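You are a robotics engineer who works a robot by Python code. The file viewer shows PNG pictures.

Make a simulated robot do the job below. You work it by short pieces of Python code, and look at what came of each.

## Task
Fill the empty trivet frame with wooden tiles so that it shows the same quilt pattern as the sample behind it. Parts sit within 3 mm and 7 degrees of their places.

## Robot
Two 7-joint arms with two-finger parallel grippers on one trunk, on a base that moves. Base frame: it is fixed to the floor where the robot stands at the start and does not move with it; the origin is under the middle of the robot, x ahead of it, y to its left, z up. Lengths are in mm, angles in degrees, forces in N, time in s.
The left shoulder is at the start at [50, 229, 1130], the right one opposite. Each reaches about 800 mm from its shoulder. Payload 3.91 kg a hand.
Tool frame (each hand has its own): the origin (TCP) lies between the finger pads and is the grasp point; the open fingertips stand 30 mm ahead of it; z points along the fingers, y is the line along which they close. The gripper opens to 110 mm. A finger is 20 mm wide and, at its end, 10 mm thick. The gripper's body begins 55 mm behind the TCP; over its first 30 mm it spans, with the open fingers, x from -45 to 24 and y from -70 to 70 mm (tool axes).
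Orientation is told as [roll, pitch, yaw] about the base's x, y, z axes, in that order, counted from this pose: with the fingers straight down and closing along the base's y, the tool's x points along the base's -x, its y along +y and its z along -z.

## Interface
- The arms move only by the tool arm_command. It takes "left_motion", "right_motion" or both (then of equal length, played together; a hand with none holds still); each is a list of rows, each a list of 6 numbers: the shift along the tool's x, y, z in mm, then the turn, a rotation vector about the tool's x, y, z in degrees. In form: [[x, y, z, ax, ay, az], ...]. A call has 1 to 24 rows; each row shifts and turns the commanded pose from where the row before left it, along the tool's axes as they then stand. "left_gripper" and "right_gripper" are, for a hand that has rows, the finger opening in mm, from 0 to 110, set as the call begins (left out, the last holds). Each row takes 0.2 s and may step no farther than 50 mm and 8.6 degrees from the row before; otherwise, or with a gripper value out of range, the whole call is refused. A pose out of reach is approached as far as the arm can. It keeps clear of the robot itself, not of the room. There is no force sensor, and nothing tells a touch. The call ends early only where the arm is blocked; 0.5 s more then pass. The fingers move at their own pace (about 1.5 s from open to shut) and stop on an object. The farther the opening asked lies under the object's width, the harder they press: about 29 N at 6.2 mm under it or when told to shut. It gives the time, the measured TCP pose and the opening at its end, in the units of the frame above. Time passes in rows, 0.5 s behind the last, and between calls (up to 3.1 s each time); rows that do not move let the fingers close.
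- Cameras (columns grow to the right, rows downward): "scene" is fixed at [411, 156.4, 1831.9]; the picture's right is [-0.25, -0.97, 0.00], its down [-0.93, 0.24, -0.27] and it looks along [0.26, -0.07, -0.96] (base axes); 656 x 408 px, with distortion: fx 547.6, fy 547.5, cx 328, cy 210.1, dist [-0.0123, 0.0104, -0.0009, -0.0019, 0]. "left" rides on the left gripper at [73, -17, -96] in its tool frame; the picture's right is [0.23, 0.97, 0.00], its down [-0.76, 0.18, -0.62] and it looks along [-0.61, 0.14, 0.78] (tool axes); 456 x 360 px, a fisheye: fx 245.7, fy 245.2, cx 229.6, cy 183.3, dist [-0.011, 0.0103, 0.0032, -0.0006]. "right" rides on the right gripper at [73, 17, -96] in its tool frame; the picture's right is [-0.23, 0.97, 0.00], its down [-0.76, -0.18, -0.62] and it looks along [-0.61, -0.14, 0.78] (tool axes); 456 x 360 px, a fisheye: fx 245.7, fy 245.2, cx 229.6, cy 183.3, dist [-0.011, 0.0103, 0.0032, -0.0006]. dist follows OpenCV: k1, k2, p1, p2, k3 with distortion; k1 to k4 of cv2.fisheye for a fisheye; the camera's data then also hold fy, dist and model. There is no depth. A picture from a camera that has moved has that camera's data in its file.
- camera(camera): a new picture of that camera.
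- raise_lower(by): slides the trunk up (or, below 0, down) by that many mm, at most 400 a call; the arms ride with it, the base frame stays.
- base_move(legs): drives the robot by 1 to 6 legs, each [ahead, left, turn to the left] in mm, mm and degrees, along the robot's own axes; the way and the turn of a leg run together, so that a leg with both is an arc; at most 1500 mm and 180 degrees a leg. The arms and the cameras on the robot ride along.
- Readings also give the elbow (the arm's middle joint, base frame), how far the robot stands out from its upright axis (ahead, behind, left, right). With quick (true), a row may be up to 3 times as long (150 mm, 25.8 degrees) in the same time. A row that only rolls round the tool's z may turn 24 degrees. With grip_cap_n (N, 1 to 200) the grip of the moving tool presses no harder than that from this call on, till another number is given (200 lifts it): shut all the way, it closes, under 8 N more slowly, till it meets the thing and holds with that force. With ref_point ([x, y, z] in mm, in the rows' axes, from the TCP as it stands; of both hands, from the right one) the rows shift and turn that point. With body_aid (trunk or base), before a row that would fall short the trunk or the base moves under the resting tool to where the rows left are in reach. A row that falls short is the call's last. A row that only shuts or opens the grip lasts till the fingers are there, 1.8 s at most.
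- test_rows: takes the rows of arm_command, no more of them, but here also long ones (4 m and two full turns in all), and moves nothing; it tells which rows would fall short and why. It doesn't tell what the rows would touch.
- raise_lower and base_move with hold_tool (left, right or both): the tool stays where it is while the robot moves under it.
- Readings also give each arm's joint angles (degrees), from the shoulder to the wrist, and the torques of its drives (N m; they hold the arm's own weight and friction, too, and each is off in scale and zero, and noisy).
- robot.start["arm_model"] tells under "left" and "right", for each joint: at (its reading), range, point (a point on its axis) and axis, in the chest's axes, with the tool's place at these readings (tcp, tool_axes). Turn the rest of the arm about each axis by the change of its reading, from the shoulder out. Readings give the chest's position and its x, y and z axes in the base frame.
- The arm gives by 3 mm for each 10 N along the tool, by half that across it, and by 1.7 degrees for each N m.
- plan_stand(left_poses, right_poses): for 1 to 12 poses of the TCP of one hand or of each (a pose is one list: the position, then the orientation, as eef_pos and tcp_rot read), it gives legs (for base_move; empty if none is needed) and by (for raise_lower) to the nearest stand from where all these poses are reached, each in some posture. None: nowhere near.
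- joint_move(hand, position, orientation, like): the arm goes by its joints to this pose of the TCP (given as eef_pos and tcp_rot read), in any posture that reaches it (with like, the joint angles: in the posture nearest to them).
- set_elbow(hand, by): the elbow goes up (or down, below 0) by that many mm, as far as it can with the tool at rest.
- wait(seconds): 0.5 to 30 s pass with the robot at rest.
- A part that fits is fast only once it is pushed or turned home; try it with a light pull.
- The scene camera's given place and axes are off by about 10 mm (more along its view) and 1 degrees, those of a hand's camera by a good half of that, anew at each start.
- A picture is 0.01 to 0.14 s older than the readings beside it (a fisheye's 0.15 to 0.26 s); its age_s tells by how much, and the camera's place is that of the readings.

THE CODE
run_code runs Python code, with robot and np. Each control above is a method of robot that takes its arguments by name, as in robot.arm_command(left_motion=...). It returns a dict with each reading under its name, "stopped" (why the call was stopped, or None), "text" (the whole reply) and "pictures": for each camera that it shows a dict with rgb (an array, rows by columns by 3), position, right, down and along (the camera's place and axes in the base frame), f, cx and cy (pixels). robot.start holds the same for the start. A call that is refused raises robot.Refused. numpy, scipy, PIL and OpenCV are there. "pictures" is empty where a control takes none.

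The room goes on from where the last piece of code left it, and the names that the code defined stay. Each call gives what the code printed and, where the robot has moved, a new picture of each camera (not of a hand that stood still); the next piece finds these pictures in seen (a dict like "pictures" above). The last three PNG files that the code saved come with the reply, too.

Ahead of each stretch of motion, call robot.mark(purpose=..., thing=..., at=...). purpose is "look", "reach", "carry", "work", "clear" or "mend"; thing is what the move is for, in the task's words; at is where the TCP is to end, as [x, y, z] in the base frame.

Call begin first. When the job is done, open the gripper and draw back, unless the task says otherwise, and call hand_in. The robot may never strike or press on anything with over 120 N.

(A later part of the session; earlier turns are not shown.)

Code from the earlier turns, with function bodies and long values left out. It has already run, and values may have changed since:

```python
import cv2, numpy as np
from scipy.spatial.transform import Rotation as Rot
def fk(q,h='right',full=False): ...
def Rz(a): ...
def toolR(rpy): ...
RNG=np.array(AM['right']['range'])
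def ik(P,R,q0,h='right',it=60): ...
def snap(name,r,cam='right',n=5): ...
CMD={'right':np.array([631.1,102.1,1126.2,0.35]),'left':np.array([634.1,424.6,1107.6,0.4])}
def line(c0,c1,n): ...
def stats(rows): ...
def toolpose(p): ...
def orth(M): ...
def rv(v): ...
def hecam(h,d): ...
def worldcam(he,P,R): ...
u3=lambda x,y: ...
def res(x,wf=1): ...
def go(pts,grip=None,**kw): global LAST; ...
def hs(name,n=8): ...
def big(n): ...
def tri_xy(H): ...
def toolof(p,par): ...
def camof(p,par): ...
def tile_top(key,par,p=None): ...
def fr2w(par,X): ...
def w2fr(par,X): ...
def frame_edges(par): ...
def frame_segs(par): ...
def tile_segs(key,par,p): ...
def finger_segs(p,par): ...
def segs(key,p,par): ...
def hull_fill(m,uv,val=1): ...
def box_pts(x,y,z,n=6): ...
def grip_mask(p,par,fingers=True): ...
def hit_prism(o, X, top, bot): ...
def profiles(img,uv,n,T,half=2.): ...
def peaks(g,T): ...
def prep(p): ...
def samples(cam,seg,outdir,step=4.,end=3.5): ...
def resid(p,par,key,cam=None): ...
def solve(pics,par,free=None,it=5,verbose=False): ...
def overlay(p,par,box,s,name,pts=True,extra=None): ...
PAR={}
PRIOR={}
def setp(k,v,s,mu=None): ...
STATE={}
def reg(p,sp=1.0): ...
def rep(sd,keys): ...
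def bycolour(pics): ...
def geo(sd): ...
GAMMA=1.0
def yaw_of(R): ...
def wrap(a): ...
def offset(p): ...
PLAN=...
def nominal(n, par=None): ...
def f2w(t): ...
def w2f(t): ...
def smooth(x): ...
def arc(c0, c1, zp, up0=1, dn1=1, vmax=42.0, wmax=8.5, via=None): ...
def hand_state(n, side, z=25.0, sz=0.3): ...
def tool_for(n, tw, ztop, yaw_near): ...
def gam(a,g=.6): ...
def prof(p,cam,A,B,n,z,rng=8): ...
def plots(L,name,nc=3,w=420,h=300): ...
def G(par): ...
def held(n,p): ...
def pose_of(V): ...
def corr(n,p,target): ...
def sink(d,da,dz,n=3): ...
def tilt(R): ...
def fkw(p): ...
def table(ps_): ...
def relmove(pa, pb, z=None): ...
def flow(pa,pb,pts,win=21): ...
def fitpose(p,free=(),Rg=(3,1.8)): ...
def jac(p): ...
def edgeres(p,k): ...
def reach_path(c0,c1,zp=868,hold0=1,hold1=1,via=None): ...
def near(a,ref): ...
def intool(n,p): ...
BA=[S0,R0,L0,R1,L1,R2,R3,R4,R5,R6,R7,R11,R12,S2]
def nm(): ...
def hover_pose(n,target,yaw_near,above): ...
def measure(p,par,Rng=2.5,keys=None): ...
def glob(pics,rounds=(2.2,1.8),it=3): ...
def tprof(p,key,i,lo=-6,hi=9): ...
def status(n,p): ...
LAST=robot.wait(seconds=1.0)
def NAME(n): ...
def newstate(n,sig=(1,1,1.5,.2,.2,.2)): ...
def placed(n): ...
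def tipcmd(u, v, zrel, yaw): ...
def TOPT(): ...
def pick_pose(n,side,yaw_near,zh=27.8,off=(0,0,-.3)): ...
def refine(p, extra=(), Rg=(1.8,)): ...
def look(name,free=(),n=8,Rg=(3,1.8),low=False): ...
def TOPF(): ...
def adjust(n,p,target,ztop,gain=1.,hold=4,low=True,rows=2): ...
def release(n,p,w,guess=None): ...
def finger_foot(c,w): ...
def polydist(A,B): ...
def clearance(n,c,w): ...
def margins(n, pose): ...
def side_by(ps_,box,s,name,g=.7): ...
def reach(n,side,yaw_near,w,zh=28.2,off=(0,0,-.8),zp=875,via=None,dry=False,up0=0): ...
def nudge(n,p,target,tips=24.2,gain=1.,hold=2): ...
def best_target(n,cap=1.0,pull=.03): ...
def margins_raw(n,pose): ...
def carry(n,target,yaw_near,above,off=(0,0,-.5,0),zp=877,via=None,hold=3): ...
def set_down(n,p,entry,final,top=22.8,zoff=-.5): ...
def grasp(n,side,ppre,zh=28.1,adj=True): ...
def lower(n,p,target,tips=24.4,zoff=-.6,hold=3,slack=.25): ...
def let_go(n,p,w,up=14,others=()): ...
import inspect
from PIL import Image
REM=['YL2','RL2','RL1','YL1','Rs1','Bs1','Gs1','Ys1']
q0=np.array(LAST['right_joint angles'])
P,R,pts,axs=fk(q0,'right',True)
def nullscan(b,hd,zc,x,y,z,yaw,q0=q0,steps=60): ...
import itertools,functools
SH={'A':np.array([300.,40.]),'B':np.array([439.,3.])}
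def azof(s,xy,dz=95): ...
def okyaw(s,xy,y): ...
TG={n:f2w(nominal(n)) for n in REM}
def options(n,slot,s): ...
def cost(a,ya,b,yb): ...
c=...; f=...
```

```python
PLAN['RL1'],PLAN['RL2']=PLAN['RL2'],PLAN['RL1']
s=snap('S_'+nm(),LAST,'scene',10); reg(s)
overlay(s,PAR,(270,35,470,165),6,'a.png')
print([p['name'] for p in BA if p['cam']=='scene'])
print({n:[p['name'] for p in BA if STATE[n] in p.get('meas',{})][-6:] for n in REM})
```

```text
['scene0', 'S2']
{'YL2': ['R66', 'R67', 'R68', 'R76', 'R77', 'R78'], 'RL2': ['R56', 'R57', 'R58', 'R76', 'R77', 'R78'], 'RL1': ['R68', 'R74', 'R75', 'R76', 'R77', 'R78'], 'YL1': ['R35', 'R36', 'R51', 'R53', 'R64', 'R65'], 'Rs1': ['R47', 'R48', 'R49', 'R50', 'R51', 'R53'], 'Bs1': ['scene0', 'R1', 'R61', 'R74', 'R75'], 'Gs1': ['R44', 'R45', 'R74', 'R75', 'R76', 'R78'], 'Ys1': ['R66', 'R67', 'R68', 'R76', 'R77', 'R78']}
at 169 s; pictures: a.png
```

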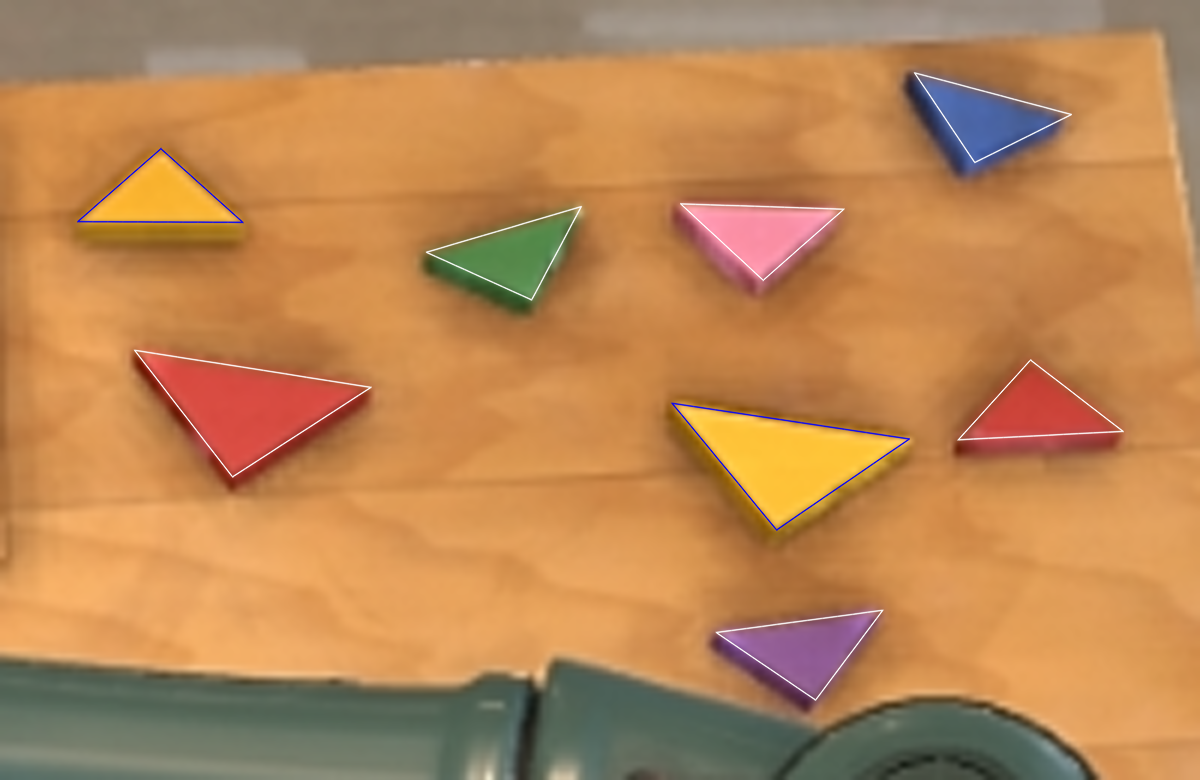

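```python
PRE=reach('YL1',-1,-113,53,zh=28.0,off=(-.8,0,-1.0),zp=875)
```

```text
[ 842.2 -124.6  840.3 -112.6] ('Purple', 16.8)
24 every row is in reach
t 173.7 stopped None | pos [841.0, -124.2, 841.1] rot [-0.3, 0.1, -112.4] w 53.0 | q [81.2, 40.4, -94.2, 47.6, -88.1, 78.3, -59.9] elbow [545.7, -144.1, 1094.2] chest [248.5, 269.1, 1131.0]
   cmd [ 842.19 -124.62  840.32 -112.58] rows (24, np.float64(20.1), np.float64(8.2)) 
R80 offset [-0.34 -0.22 -0.17  0.11] tilt [0.2  0.16] sd [0.16 0.17 0.18]
YL1@table [841.07, -124.53, 157.37] +- [0.09, 0.11, 0.18]
[[-1.000e-02 -2.122e+01  2.891e+01]
 [-4.110e+01  1.965e+01  2.866e+01]
 [ 4.085e+01  1.987e+01  2.884e+01]] {0: -0.04, 2: -0.65, 4: 0.04, 5: 0.02}
at 174 s; pictures: scene, right
```

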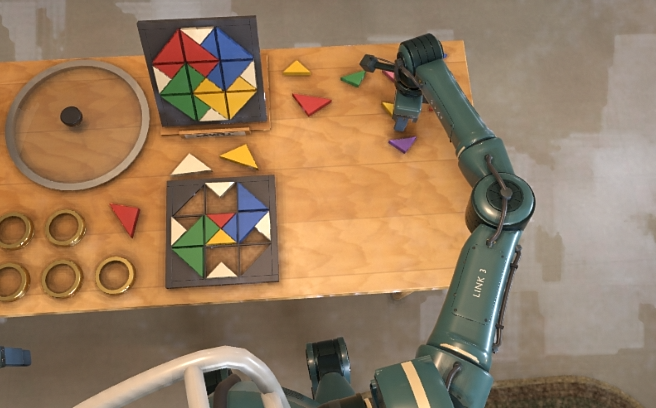

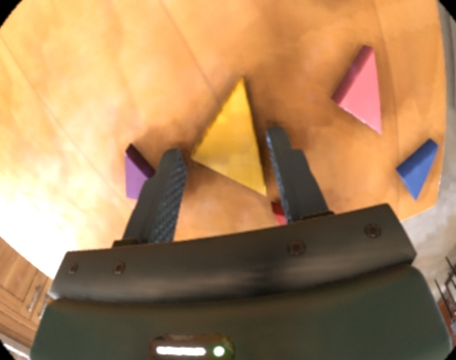

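```python
p=grasp('YL1',-1,PRE,zh=28.1)
H=carry('YL1',nominal('YL1'),-235,16,off=(.6,-1.8,-.9,0),zp=878,hold=5)
overlay(H,PAR,(120,40,330,250),4,'a.png')
```

```text
t 175.9 stopped None | pos [841.1, -125.0, 840.0] rot [-0.2, 0.1, -112.4] w 40.9 | q [81.1, 40.4, -94.2, 47.5, -88.1, 78.2, -60.0] elbow [545.7, -142.4, 1091.2] chest [248.6, 269.1, 1131.0]
   cmd [ 842.19 -124.62  839.47 -112.58] rows (6, np.float64(0.9), np.float64(0.0)) 
R81 offset [-0.43 -0.64 -0.26  0.13] tilt [0.16 0.17] sd [0.15 0.16 0.14]
  in hand [ 0.29 -0.05 27.89] {0: -0.04, 2: -0.05, 4: -0.49, 5: 0.03}
20 every row is in reach
t 180.8 stopped None | pos [630.4, 238.6, 865.6] rot [0.0, 0.0, 124.8] w 40.9 | q [82.3, 22.5, -95.9, 107.7, -99.5, 83.8, 141.6] elbow [592.5, -59.7, 1090.3] chest [248.6, 270.5, 1132.7]
   cmd [ 630.9   237.55  865.11 -234.96] rows (24, np.float64(27.8), np.float64(8.1)) 
R82 offset [ 0.38 -1.44 -0.17 -0.29] tilt [-0.05 -0.06] sd [0.09 0.11 0.14]
YL1 at [-48.34 -48.    44.6 ] err [-0.25  0.09 -0.4 ] top [39.09 38.95 39.17] tips 37.07 torq [11.92, -1.69, 6.31, 0.78, 0.02, -0.09, -0.14]
{0: 0.16, 2: -1.39, 4: 0.84, 5: -0.05} [0.39, -0.12, 27.99, -90.11, 0.03, 0.08, -0.04]
at 181 s; pictures: scene, right, a.png
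```

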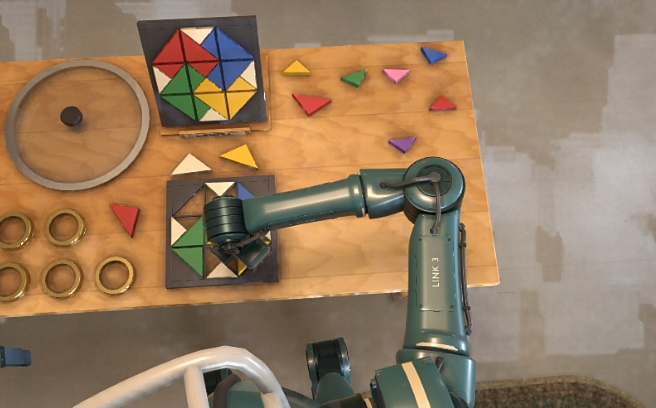

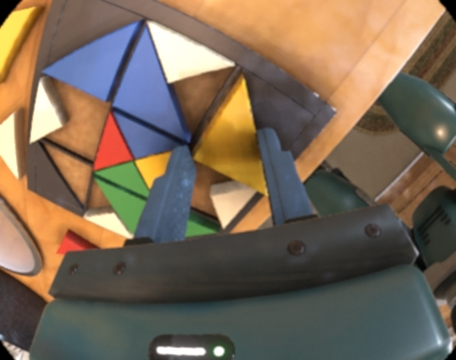

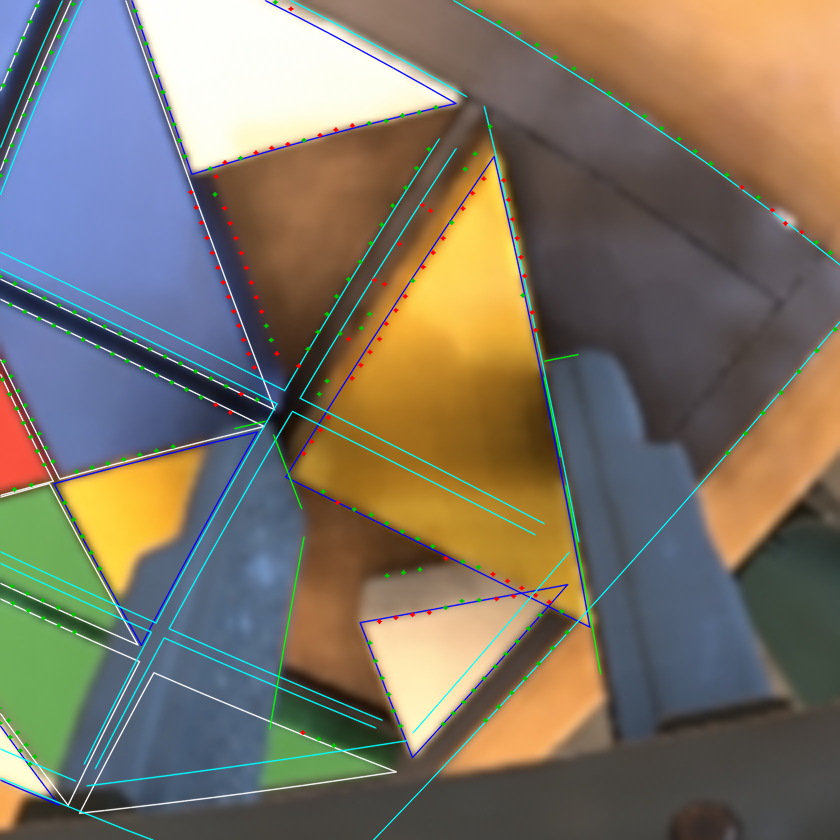

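```python
T=nominal('YL1')+[-.1,-.1,0]
q=lower('YL1',H,T,tips=24.5,zoff=-.3,slack=.1,hold=4)
overlay(q,PAR,(120,40,330,250),4,'a.png')
```

```text
t 182.5 stopped None | pos [630.1, 237.2, 852.0] rot [-0.1, 0.0, 125.3] w 40.9 | q [81.0, 22.4, -96.9, 107.1, -101.1, 82.7, 140.9] elbow [588.8, -58.1, 1087.2] chest [248.6, 270.5, 1132.7]
   cmd [ 631.04  237.3   852.65 -234.56] rows (8, np.float64(5.0), np.float64(0.3)) 
R83 offset [ 0.24 -1.48 -0.93 -0.18] tilt [-0.03 -0.09] sd [0.08 0.1  0.12]
YL1 at [-48.4  -48.44  44.89] err [-0.31 -0.35 -0.11] top [25.82 25.63 25.9 ] tips 23.84 torq [12.24, -1.48, 6.21, 1.04, 0.05, -0.05, -0.14]
{0: 0.03, 2: -0.48, 4: 0.61} {'far': 0.88, 'near': 1.16, 'left': 0.87, 'right': 1.07, 'diag': 0.06}
at 183 s; pictures: scene, right, a.png
```

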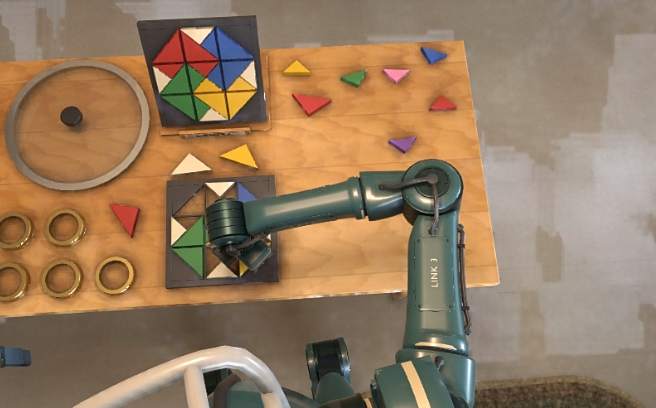

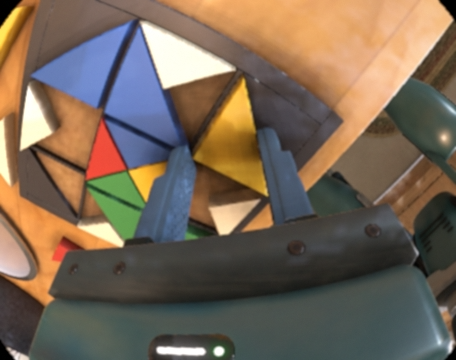

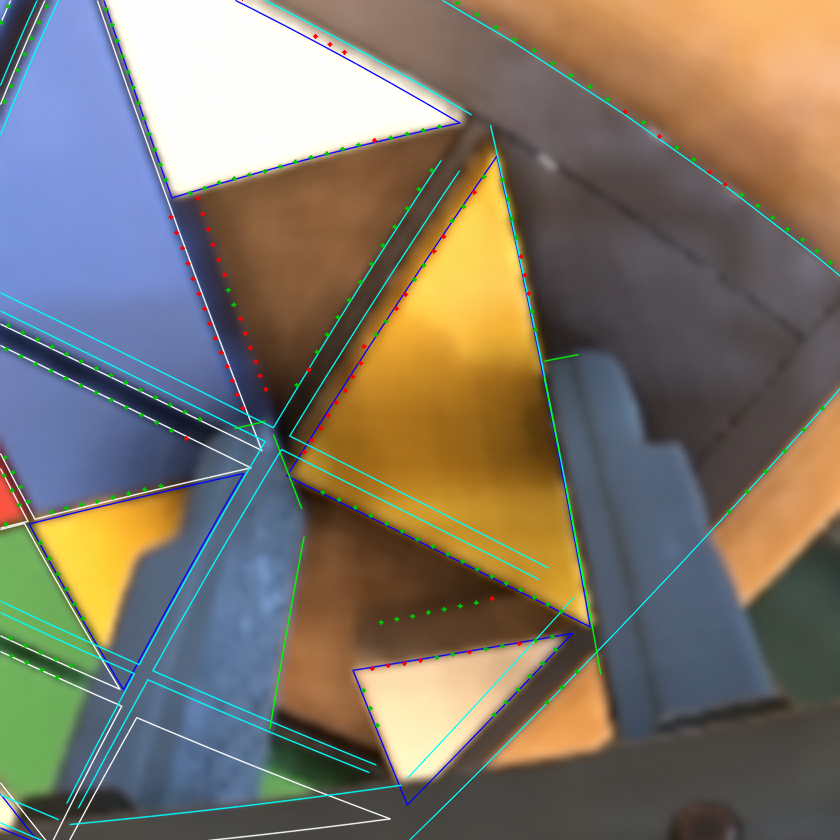

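```python
q2=let_go('YL1',q,44.3,up=22)
overlay(q2,PAR,(120,40,330,250),4,'a.png')
```

```text
YL1 at [-48.4  -48.44  44.89] err [-0.31 -0.35 -0.11] top [25.82 25.63 25.9 ] tips 23.84 torq [12.24, -1.48, 6.21, 1.04, 0.05, -0.05, -0.14]
t 184.2 stopped None | pos [631.1, 236.0, 874.6] rot [-0.1, 0.0, 125.3] w 44.3 | q [83.0, 22.9, -95.0, 108.3, -98.5, 84.8, 141.1] elbow [591.7, -61.7, 1095.9] chest [248.6, 270.5, 1132.7]
   cmd [ 631.04  237.3   874.65 -234.56] rows (6, np.float64(11.0), np.float64(0.0)) 
  placed YL1 err [-0.59 -0.39  0.16] tops [22.31 22.32 22.31]
{0: -0.03, 2: -0.03, 4: -0.04} {'far': 1.07, 'near': 0.81, 'left': 0.95, 'right': 1.1, 'diag': -0.21}
at 184 s; pictures: scene, right, a.png
```

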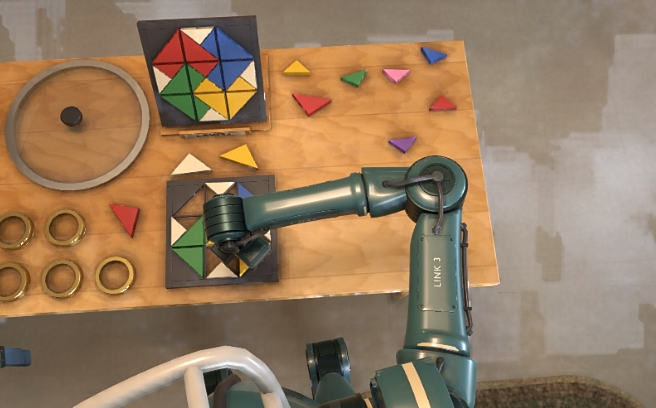

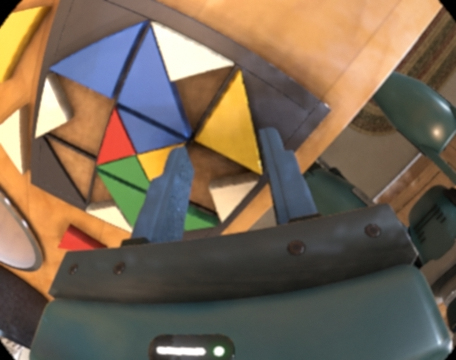

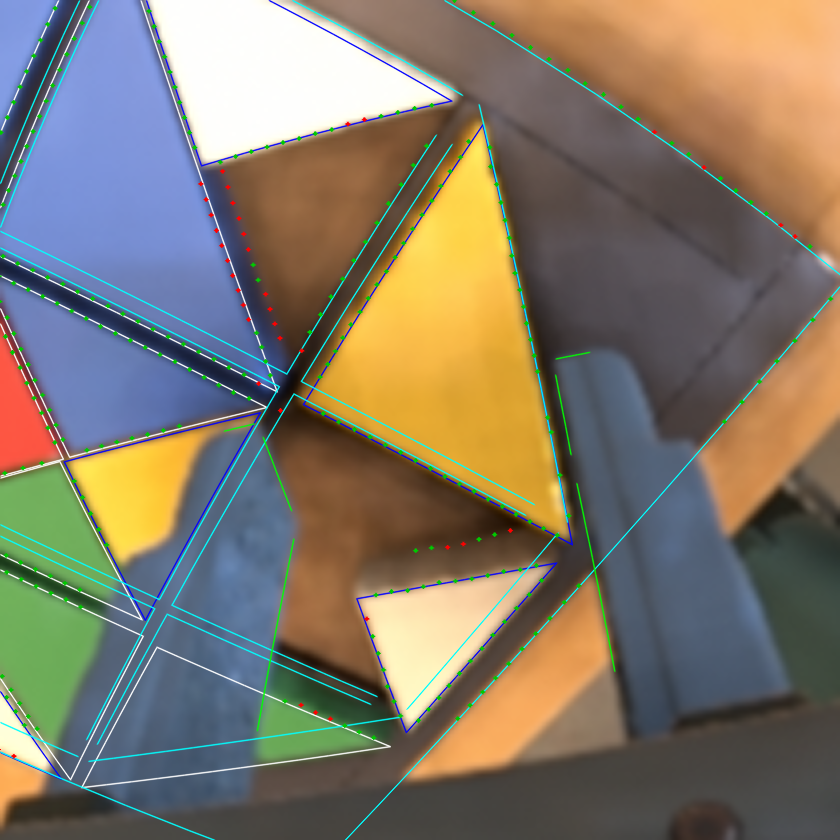

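```python
pk=pick_pose('RL1',1,-293,28.1,(0,0,0))
robot.mark(purpose='reach',thing=NAME('RL1'),at=[float(x) for x in pk[:3]])
r0=LAST; c0=CMD['right'].copy()
r=robot.base_move(legs=[[97,-56,9.6]]); LAST=r; print(r['text'])
```

```text
clock: 185.7
left_eef_pos: [546.4, 579.7, 1100.7]
left_tcp_rot: [0.0, 0.0, 10.1]
left_grip_width: 110.1
left_joint angles: [113.9, 84.2, -75.6, 134.4, -59.6, 114.3, -122.7]
left_joint torques: [4.58, -3.56, 2.57, -2.82, 0.02, 0.09, 0.2]
left_elbow: [350.0, 766.5, 1158.6]
right_eef_pos: [730.2, 253.2, 874.5]
right_tcp_rot: [0.0, -0.1, 135.0]
right_grip_width: 44.3
right_joint angles: [83.0, 22.8, -95.0, 108.3, -98.6, 84.8, 141.1]
right_joint torques: [12.21, -1.45, 6.17, 0.67, 0.02, -0.08, -0.15]
right_elbow: [744.8, -45.0, 1094.5]
trunk travel left (down, up): [-352.0, 151.0]
robot x, y, heading: [349.9, 221.9, 10.0]
stands out: [441.0, 295.0, 599.0, 386.0]
chest position: [349.3, 221.6, 1132.6]
chest axes: [[0.9849, 0.1733, -0.0002], [-0.1733, 0.9849, 0.0001], [0.0002, -0.0001, 1.0]]
at 186 s; pictures: scene, right, left
```

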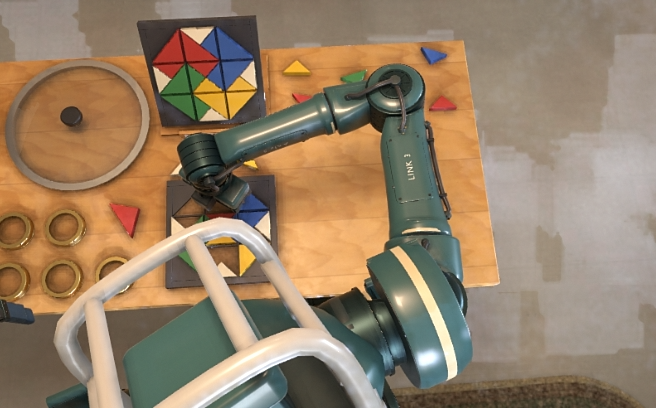

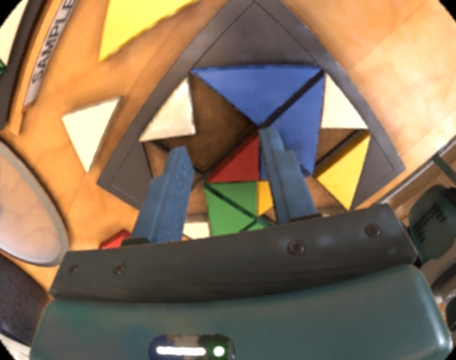

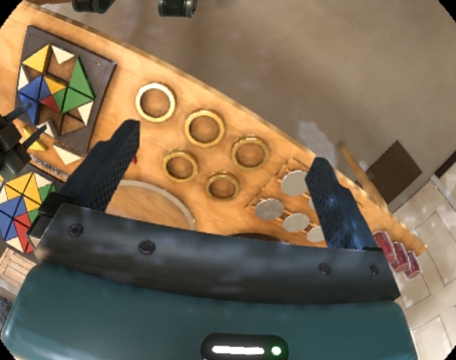

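```python
def rebase(r0,r1,c0):
    h=lambda r: np.degrees(np.arctan2(r['chest axes'][0][1],r['chest axes'][0][0])); d=h(r1)-h(r0)
    a=np.array(r1['chest position'])+Rz(d)@(c0[:3]-np.array(r0['chest position'])); b=np.array(r1['right_eef_pos'])+Rz(d)@(c0[:3]-np.array(r0['right_eef_pos']))
    print(d,a.round(1),b.round(1)); c=np.r_[(a+b)/2,c0[3]+d]; c[2]=c0[2]; return c
CMD['right']=rebase(r0,LAST,c0); print(CMD['right'])
p=hs(nm(),8); reg(p,2.); PRIOR['pose_'+p['name']]=(np.array([0,0,-.4,0,0,0]),np.array([2.5,2.5,.9,.15,.15,.3])); BA.append(p)
s=fitpose(p,(),(5,3,1.8)); s=refine(p); P,R=toolof(p,PAR); print('offset',offset(p).round(2),'tilt',tilt(R).round(2))
for n in ['YL1','BL1','Cs1','Cs3']: placed(n)
overlay(p,PAR,(0,0,456,260),2.8,'a.png')
```

```text
9.62993687290706 [731.9 252.8 874.5] [729.9 254.5 874.5]
[ 730.91433571  253.65464312  874.64614464 -224.93440908]
offset [ 1.2  -1.35  0.15 -0.06] tilt [-0.06  0.06]
  placed YL1 err [-0.4  -0.41  0.12] tops [22.21 22.22 22.15]
  placed BL1 err [ 0.22 -0.13 -0.45] tops [22.27 22.29 22.33]
  placed Cs1 err [ 0.13  1.06 -1.28] tops [22.3  22.16 22.5 ]
  placed Cs3 err [ 0.49 -0.12  0.04] tops [22.15 22.09 22.17]
at 186 s; pictures: a.png
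```

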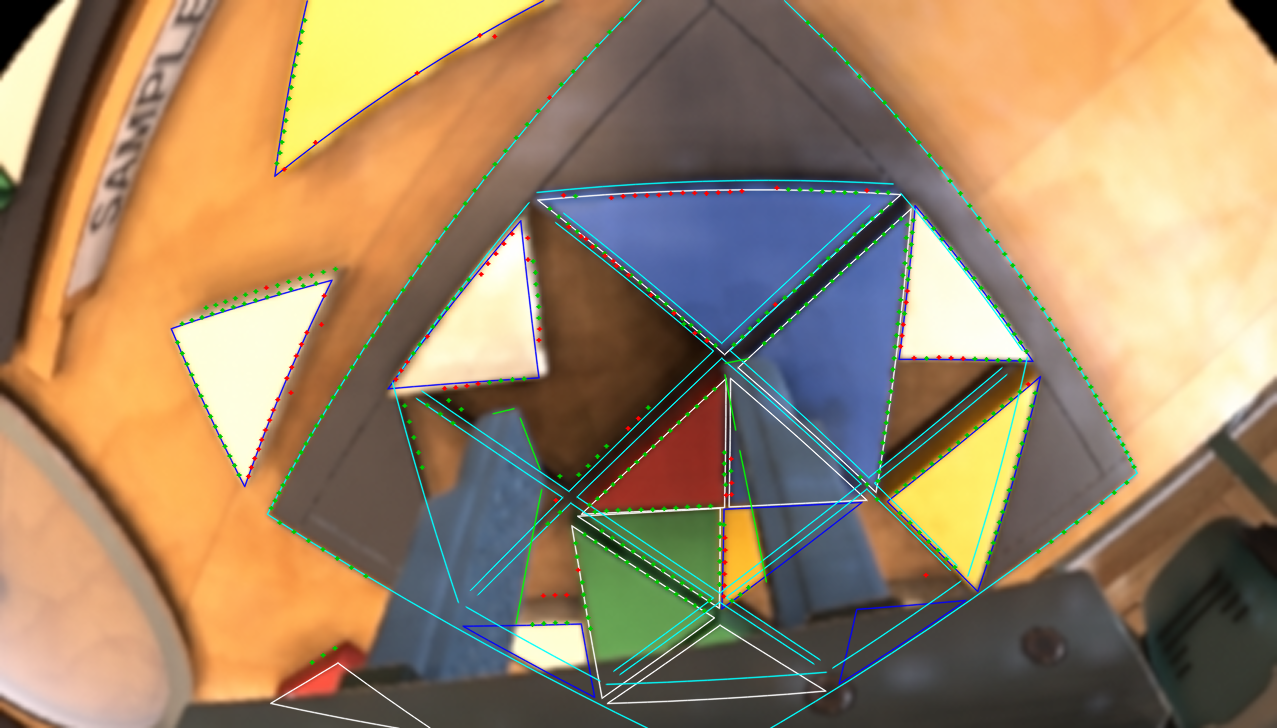

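```python
import types
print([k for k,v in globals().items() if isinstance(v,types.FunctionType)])
s=snap('S_'+nm(),LAST,'scene',10); reg(s); SB=s
im=Image.fromarray(np.clip(255*(s['avg']/255)**.7,0,255).astype('uint8')).crop((125,5,285,145)).resize((1120,980),Image.BICUBIC); im.save('a.png')
```

```text
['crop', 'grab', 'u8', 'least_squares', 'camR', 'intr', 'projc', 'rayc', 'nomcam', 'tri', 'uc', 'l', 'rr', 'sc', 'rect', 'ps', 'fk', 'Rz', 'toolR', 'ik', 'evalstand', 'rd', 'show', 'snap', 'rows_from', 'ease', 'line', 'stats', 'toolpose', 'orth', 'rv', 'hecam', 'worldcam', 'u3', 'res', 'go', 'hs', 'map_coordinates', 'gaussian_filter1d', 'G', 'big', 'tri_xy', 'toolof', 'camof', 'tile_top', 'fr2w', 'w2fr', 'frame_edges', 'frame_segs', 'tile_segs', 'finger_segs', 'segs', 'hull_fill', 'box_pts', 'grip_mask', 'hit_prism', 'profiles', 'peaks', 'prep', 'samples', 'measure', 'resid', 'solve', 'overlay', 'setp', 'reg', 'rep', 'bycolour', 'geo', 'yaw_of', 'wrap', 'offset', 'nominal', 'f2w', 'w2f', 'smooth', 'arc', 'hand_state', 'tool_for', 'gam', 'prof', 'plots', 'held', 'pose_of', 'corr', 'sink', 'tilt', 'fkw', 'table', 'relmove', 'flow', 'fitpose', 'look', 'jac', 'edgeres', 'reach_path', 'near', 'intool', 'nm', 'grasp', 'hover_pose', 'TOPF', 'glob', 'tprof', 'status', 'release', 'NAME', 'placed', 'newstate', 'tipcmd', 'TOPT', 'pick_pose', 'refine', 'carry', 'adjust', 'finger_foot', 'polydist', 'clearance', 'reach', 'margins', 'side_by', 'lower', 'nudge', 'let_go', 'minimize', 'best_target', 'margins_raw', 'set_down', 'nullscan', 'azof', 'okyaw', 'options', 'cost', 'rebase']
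at 186 s; pictures: a.png
```

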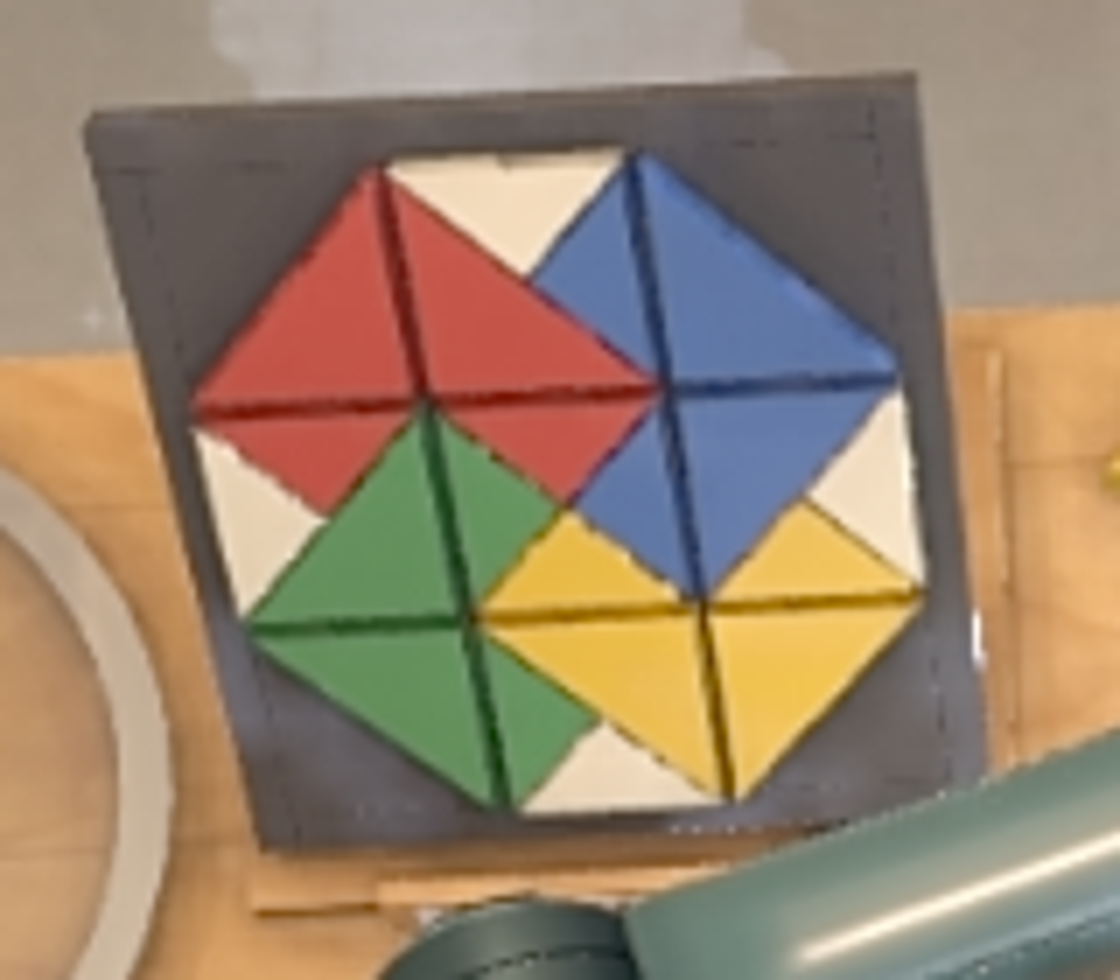

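```python
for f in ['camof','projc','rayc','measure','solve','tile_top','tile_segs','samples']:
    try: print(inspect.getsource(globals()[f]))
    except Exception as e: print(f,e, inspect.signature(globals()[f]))
print(G(PAR))
```

```text
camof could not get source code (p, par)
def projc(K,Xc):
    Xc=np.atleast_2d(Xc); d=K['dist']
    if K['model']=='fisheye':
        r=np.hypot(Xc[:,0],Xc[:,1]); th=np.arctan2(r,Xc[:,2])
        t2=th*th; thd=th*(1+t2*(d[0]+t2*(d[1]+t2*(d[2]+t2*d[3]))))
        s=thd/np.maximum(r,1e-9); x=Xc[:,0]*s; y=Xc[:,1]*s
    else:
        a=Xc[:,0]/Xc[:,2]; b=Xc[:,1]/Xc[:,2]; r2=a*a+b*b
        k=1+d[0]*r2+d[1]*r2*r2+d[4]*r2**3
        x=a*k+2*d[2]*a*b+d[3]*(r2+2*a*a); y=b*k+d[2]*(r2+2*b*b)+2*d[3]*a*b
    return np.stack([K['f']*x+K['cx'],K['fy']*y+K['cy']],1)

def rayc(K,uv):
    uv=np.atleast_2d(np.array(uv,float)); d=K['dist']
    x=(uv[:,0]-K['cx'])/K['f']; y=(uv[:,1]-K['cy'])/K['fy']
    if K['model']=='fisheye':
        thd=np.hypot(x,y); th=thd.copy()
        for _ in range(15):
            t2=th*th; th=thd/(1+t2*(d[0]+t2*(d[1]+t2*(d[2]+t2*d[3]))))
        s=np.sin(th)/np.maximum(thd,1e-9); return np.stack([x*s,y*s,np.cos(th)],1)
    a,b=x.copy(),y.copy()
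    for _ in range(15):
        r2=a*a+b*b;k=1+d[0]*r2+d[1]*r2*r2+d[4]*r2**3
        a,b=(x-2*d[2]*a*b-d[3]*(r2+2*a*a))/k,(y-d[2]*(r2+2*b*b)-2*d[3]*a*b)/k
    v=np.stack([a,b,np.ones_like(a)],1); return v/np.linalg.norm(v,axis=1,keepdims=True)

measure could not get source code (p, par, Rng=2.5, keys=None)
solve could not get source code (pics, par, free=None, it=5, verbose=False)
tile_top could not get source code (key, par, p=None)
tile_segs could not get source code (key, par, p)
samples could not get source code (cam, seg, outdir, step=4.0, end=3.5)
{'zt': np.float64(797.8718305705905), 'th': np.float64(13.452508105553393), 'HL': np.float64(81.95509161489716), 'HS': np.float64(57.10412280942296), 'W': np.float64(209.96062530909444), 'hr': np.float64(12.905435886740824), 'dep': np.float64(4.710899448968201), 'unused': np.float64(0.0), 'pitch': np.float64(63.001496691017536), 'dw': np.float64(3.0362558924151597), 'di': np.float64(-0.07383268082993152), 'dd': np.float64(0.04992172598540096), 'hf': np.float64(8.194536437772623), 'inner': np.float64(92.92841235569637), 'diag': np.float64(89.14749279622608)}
at 186 s; pictures: none, as the robot has not moved
```

```python
c=camof(SB,PAR); print([ (type(x), np.shape(x)) for x in c]); print(c)
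```

```text
Traceback (most recent call last):
  File "code104", line 1, in <module>
    c=camof(SB,PAR); print([ (type(x), np.shape(x)) for x in c]); print(c)
                                                             ^
TypeError: 'Cam' object is not iterable
at 186 s; pictures: none, as the robot has not moved
```

```python
c=camof(SB,PAR); print([a for a in dir(c) if not a.startswith('_')]); print(vars(c))
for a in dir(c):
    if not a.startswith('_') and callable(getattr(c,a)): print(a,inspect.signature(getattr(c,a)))
```

```text
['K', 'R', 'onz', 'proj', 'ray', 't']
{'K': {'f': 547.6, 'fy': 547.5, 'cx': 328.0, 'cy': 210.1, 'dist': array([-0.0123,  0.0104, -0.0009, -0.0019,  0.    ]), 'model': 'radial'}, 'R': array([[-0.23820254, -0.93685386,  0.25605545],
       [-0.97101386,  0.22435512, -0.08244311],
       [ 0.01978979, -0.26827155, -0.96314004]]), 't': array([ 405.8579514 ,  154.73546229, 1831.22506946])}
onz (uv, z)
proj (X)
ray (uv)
at 186 s; pictures: none, as the robot has not moved
```

```python
from scipy.optimize import least_squares as lsq
cS=camof(SB,PAR)
px=lambda x,y:((x+.5)/7-.5+125,(y+.5)/7-.5+5)
obs=np.array([px(84,130),px(917,94),px(260,852),px(997,800)])
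def plate(v):
    x,y,z,a,t=v; u=np.array([np.cos(np.radians(a)),np.sin(np.radians(a)),0]); w=np.array([-u[1],u[0],0]); up=u*np.cos(np.radians(t))+[0,0,np.sin(np.radians(t))]; b=np.array([x,y,z])
    return np.array([b+105*w+210*up,b-105*w+210*up,b+105*w,b-105*w]),up,w,b
def rs(v):
    C=plate(v)[0]; e=(cS.proj(C)-obs); e[3,1]*=.02; return np.r_[e.ravel(),(v[2]-812)/6]
o=lsq(rs,[910,245,812,-10,55]); print(o.x.round(1),o.fun.round(2)); SAMP=plate(o.x)[0]; print(SAMP.round(1)); print('in frame axes',w2fr(PAR,SAMP).round(1))
for n in ['Ys1','RL1','YL2']: print(n,w2f(PAR[STATE[n]]).round(1))
print('stand base right edge',w2fr(PAR,cS.onz([px(1003,350),px(1020,760),px(255,912),px(380,880)],803)).round(1))
```

```text
[905.5 246.6 811.1 -10.1  55.2] [-0.22 -0.04  0.3  -0.05  0.15  0.09 -0.23  0.05 -0.15]
[[1042.1  328.9  983.5]
 [1005.2  122.2  983.5]
 [ 924.   350.   811.1]
 [ 887.1  143.2  811.1]]
in frame axes [[339.7 114.7 185.6]
 [339.2 -95.3 185.6]
 [219.8 115.   13.2]
 [219.3 -95.   13.2]]
Ys1 [ 342.  -161.    -3.4]
RL1 [ 250.1 -184.1  167. ]
YL2 [154.1 -43.3 -22.4]
stand base right edge [[ 375.7 -102.4    5.1]
 [ 240.4 -102.2    5.1]
 [ 205.1  118.7    5.1]
 [ 213.1   83.1    5.1]]
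at 186 s; pictures: none, as the robot has not moved
```

```python
PRE=reach('RL1',1,-293,53,zh=28.0,off=(.6,-.8,-.6),zp=878,via=(808,143))
print(LAST['text'])
```

```text
[ 901.1   51.1  839.9 -293. ] ('Ys1', 39.6)
15 every row is in reach
t 188.8 stopped None | pos [901.2, 49.9, 839.7] rot [-0.2, -0.3, 67.0] w 53.2 | q [79.3, 46.3, -92.5, 85.7, -96.8, 78.9, 163.2] elbow [695.9, -164.3, 1088.4] chest [351.8, 221.5, 1131.6]
   cmd [ 901.08   51.07  839.92 -292.99] rows (15, np.float64(33.6), np.float64(8.4)) 
R87 offset [ 0.43 -2.47 -1.22 -0.15] tilt [ 0.19 -0.36] sd [0.18 0.2  0.22]
RL1@table [901.97, 49.94, 157.07] +- [0.08, 0.1, 0.16]
[[ -1.18  20.71  27.3 ]
 [ 39.65 -20.41  27.26]
 [-42.31 -20.11  27.71]] {1: -5.45, 2: -0.14, 4: 3.67}
clock: 188.8
left_eef_pos: [546.6, 579.7, 1100.7]
left_tcp_rot: [0.0, -0.1, 10.2]
left_grip_width: 110.1
left_joint angles: [114.0, 84.1, -75.5, 134.3, -59.4, 114.5, -122.7]
left_joint torques: [4.35, -3.55, 2.65, -2.77, -0.01, 0.03, 0.2]
left_elbow: [348.7, 761.5, 1155.5]
right_eef_pos: [901.2, 49.9, 839.7]
right_tcp_rot: [-0.2, -0.3, 67.0]
right_grip_width: 53.2
right_joint angles: [79.3, 46.3, -92.5, 85.7, -96.8, 78.9, 163.2]
right_joint torques: [13.12, -0.03, 6.27, 0.6, 0.05, -0.05, -0.13]
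right_elbow: [695.9, -164.3, 1088.4]
right joints allow a turn about the tool's z of: [10.0, -330.0]
trunk travel left (down, up): [-352.0, 151.0]
robot x, y, heading: [350.4, 221.7, 10.0]
stands out: [573.0, 295.0, 599.0, 503.0]
chest position: [351.8, 221.5, 1131.6]
chest axes: [[0.9848, 0.1737, 0.0], [-0.1737, 0.9848, 0.0], [0.0, 0.0, 1.0]]
at 189 s; pictures: scene, right
```

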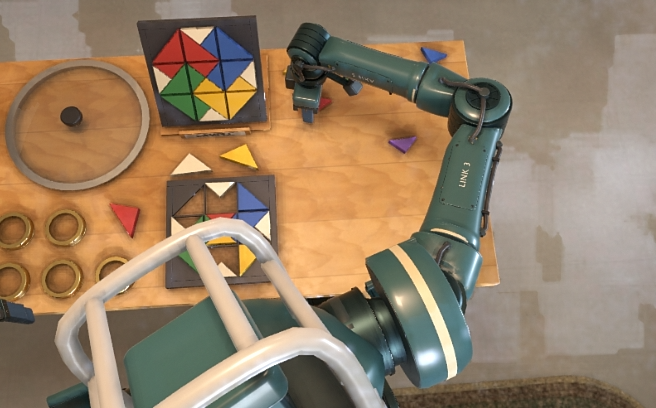

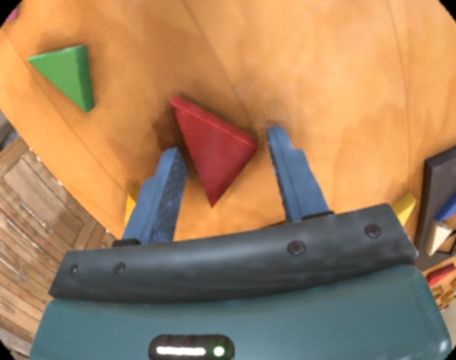

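```python
overlay(PRE,PAR,(0,20,456,300),2.8,'a.png')
```

```text
at 189 s; pictures: a.png
```

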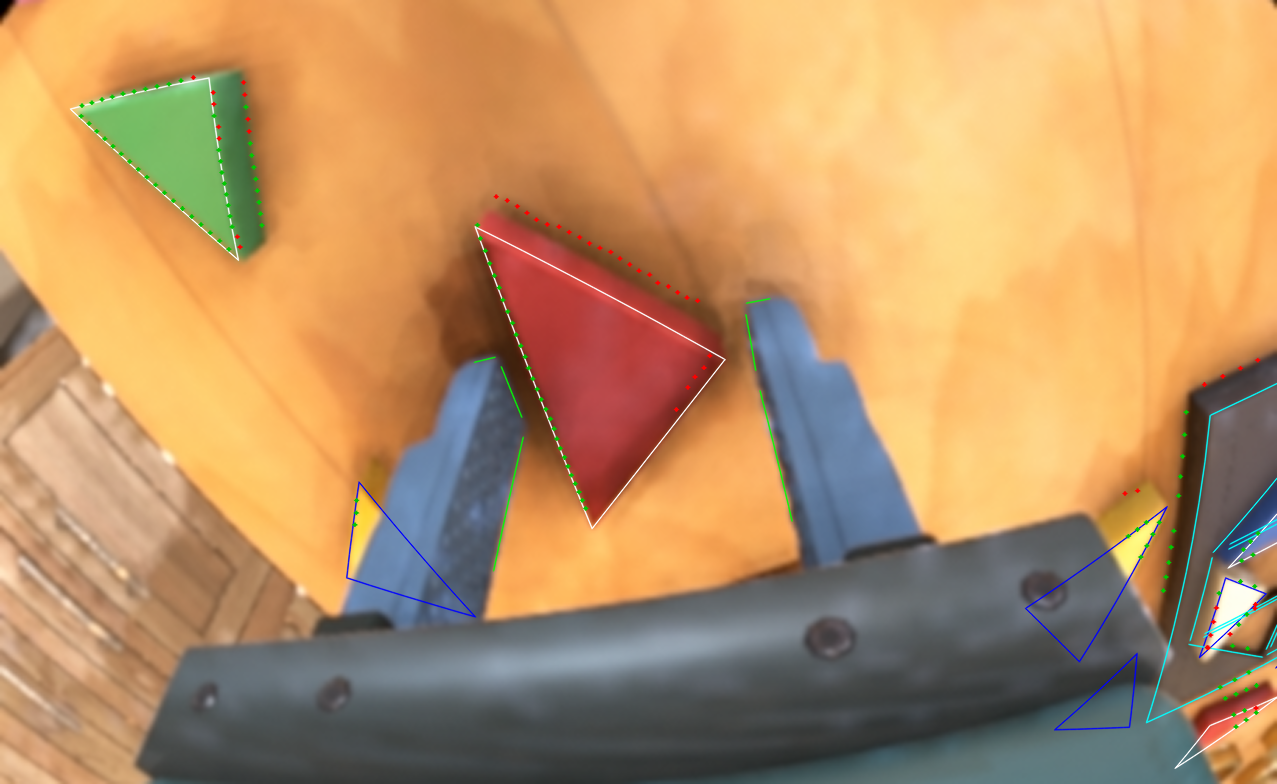

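```python
print({k:(np.shape(v) if hasattr(v,'shape') else type(v).__name__) for k,v in PRE.items()})
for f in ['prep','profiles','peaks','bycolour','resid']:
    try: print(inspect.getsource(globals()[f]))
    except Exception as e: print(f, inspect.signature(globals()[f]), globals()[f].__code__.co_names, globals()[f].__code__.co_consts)
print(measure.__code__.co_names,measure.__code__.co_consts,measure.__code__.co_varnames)
```

```text
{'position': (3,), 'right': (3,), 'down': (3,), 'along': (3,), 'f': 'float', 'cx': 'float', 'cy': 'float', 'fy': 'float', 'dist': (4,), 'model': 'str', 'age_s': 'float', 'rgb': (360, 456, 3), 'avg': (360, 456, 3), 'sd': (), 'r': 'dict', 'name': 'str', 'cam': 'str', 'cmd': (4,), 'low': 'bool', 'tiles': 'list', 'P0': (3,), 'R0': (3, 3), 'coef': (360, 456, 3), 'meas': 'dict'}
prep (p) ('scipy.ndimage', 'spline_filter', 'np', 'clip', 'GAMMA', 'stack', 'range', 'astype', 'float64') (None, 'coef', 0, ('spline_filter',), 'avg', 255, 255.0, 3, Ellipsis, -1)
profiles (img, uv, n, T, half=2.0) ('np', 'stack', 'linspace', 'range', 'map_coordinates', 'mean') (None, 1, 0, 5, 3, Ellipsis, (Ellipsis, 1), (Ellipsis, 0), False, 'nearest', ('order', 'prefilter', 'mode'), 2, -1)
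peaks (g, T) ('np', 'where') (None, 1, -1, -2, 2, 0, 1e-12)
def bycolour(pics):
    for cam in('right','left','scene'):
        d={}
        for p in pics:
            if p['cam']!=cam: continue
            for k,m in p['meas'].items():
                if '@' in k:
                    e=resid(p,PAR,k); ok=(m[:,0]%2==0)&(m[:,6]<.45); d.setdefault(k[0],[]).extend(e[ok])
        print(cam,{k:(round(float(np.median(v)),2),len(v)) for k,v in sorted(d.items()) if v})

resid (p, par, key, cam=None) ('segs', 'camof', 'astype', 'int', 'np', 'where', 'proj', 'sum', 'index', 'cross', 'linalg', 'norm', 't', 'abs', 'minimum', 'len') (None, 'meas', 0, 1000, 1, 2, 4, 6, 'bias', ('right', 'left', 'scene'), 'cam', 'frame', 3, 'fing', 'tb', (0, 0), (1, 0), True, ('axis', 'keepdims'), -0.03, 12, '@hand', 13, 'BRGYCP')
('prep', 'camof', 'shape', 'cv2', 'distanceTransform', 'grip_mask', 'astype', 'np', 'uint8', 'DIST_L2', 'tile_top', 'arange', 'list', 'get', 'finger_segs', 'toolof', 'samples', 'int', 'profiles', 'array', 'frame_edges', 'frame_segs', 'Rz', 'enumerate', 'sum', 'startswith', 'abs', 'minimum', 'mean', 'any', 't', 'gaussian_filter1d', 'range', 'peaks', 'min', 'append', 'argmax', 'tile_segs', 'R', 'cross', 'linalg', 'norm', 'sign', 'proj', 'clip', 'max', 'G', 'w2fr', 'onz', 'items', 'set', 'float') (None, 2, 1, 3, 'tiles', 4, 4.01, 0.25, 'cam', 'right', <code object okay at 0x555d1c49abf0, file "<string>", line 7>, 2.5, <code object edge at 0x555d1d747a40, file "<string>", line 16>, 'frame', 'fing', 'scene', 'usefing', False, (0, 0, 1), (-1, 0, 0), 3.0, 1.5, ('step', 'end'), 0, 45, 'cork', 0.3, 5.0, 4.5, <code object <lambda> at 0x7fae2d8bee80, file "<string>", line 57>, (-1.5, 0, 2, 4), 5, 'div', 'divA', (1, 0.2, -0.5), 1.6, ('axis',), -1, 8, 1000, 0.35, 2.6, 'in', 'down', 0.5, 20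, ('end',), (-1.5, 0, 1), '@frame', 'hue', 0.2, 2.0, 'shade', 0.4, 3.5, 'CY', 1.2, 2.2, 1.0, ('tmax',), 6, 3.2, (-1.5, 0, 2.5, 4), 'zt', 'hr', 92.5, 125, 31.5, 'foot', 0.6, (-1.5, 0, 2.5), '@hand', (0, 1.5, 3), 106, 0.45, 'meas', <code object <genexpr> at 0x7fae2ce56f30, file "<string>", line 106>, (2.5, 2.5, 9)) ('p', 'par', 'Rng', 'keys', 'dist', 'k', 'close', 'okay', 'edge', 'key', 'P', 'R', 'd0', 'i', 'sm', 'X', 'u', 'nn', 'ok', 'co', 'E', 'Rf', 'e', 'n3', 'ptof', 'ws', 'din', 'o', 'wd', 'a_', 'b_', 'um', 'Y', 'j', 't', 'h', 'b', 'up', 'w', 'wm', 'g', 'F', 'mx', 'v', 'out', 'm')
at 189 s; pictures: none, as the robot has not moved
```

```python
def chroma(p):
    L=(np.clip(p['avg'],1,255)/255.)**GAMMA; C=L/(L[...,:1]+.02)*.6
    q={k:v for k,v in p.items() if k not in('coef','meas')}; q['avg']=255*np.clip(C,0,1)**(1/GAMMA); return q
def chfit(p,key,free=(),Rg=(3,1.8,1.8)):
    q=chroma(p)
    for R_ in Rg:
        measure(p,PAR,R_); measure(q,PAR,R_,keys=[key]); p['meas'][key]=q['meas'][key]; s=solve([x for x in BA if x is p or key in x.get('meas',{})],PAR,free=['pose_'+p['name']]+list(free))
    q['meas']=p['meas']; return q
print(GAMMA)
qq=chfit(PRE,STATE['RL1'],[STATE['RL1']]); print(offset(PRE).round(2),intool('RL1',PRE).round(2),edgeres(PRE,STATE['RL1']))
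overlay(qq,PAR,(120,60,330,250),5,'a.png')
```

```text
1.0
[ 0.58 -2.68 -1.36 -0.12] [[ -1.49  20.91  27.17]
 [ 39.42 -20.13  27.08]
 [-42.54 -20.    27.57]] {1: -0.41, 2: -0.97, 4: 0.04}
at 189 s; pictures: a.png
```

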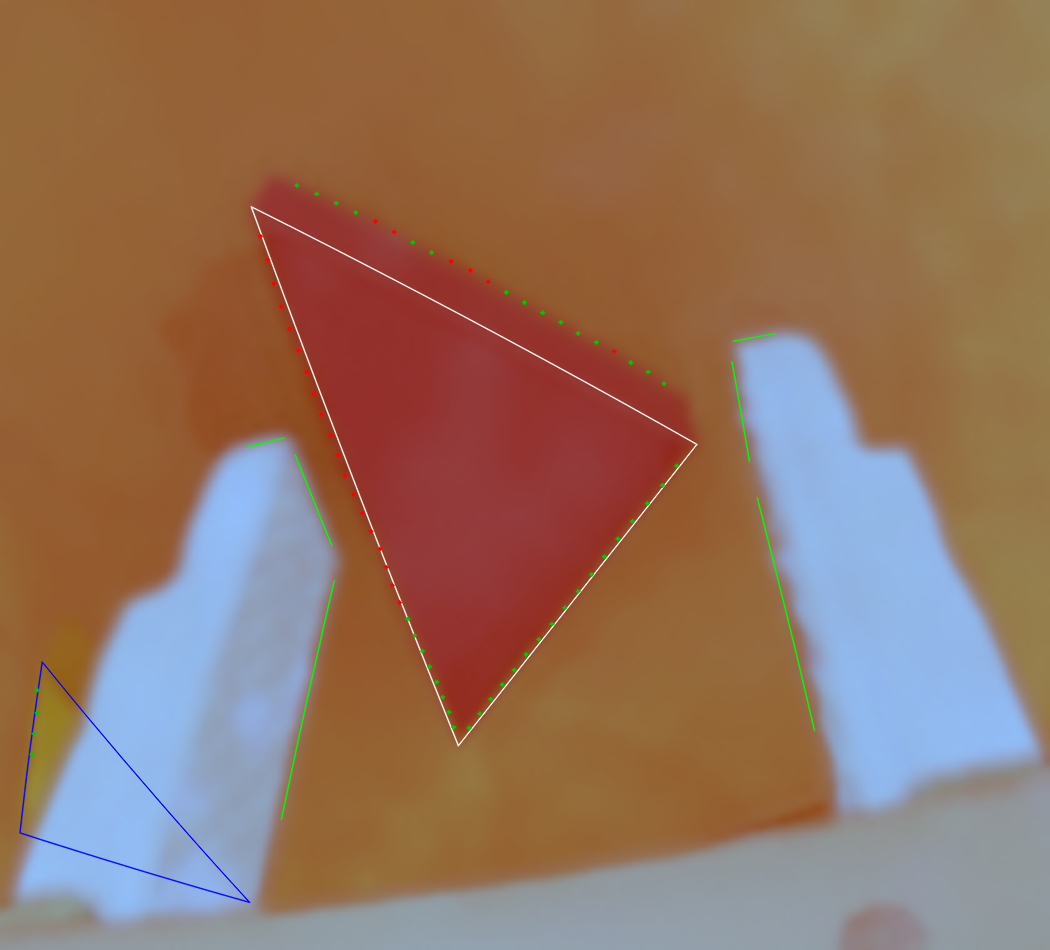

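```python
p=grasp('RL1',1,PRE,zh=27.8,adj=False)
print(PAR[STATE['RL1']].round(2))
setp(STATE['RL1'],[-1.0,-.28,27.65,90,0,0,0],[.5,.14,.35,.25,.25,.25,.3])
H=carry('RL1',nominal('RL1'),-235,16,off=(1.2,-1.4,-.3,0),zp=882,via=(800,160),hold=5)
overlay(H,PAR,(120,40,330,250),4,'a.png')
```

```text
t 190.2 stopped None | pos [901.1, 49.8, 839.8] rot [-0.2, -0.3, 67.0] w 40.6 | q [79.3, 46.3, -92.5, 85.7, -96.8, 78.9, 163.2] elbow [695.9, -164.3, 1088.4] chest [351.8, 221.4, 1131.6]
   cmd [ 901.08   51.07  839.92 -292.99] rows (1, np.float64(0.0), np.float64(0.0)) 
R88 offset [ 0.6  -2.89 -1.33 -0.09] tilt [ 0.24 -0.26] sd [0.19 0.18 0.18]
  in hand [-1.68  0.14 27.28] {1: -0.14, 2: -0.07, 4: -0.04}
[-1.68 -0.28 27.28 90.    0.    0.    0.  ]
14 every row is in reach
t 194.1 stopped None | pos [743.9, 314.2, 864.5] rot [0.0, 0.0, 125.0] w 40.6 | q [82.0, 11.6, -94.9, 95.4, -98.5, 84.3, 149.5] elbow [744.1, 13.9, 1085.2] chest [350.1, 221.3, 1131.7]
   cmd [ 742.41  314.18  864.27 -234.96] rows (19, np.float64(37.3), np.float64(6.4)) 
R89 offset [ 2.12 -1.42 -0.11  0.  ] tilt [-0.11  0.06] sd [0.09 0.1  0.09]
RL1 at [  48.29   48.66 -134.79] err [0.2  0.57 0.21] top [38.81 38.77 38.66] tips 36.29 torq [12.98, -1.75, 6.47, 0.66, 0.04, -0.08, -0.13]
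{1: 0.03, 2: 0.24, 4: -0.26} [-1.85, -0.17, 27.53, 90.21, -0.03, 0.02, 0.02]
at 194 s; pictures: scene, right, a.png
```

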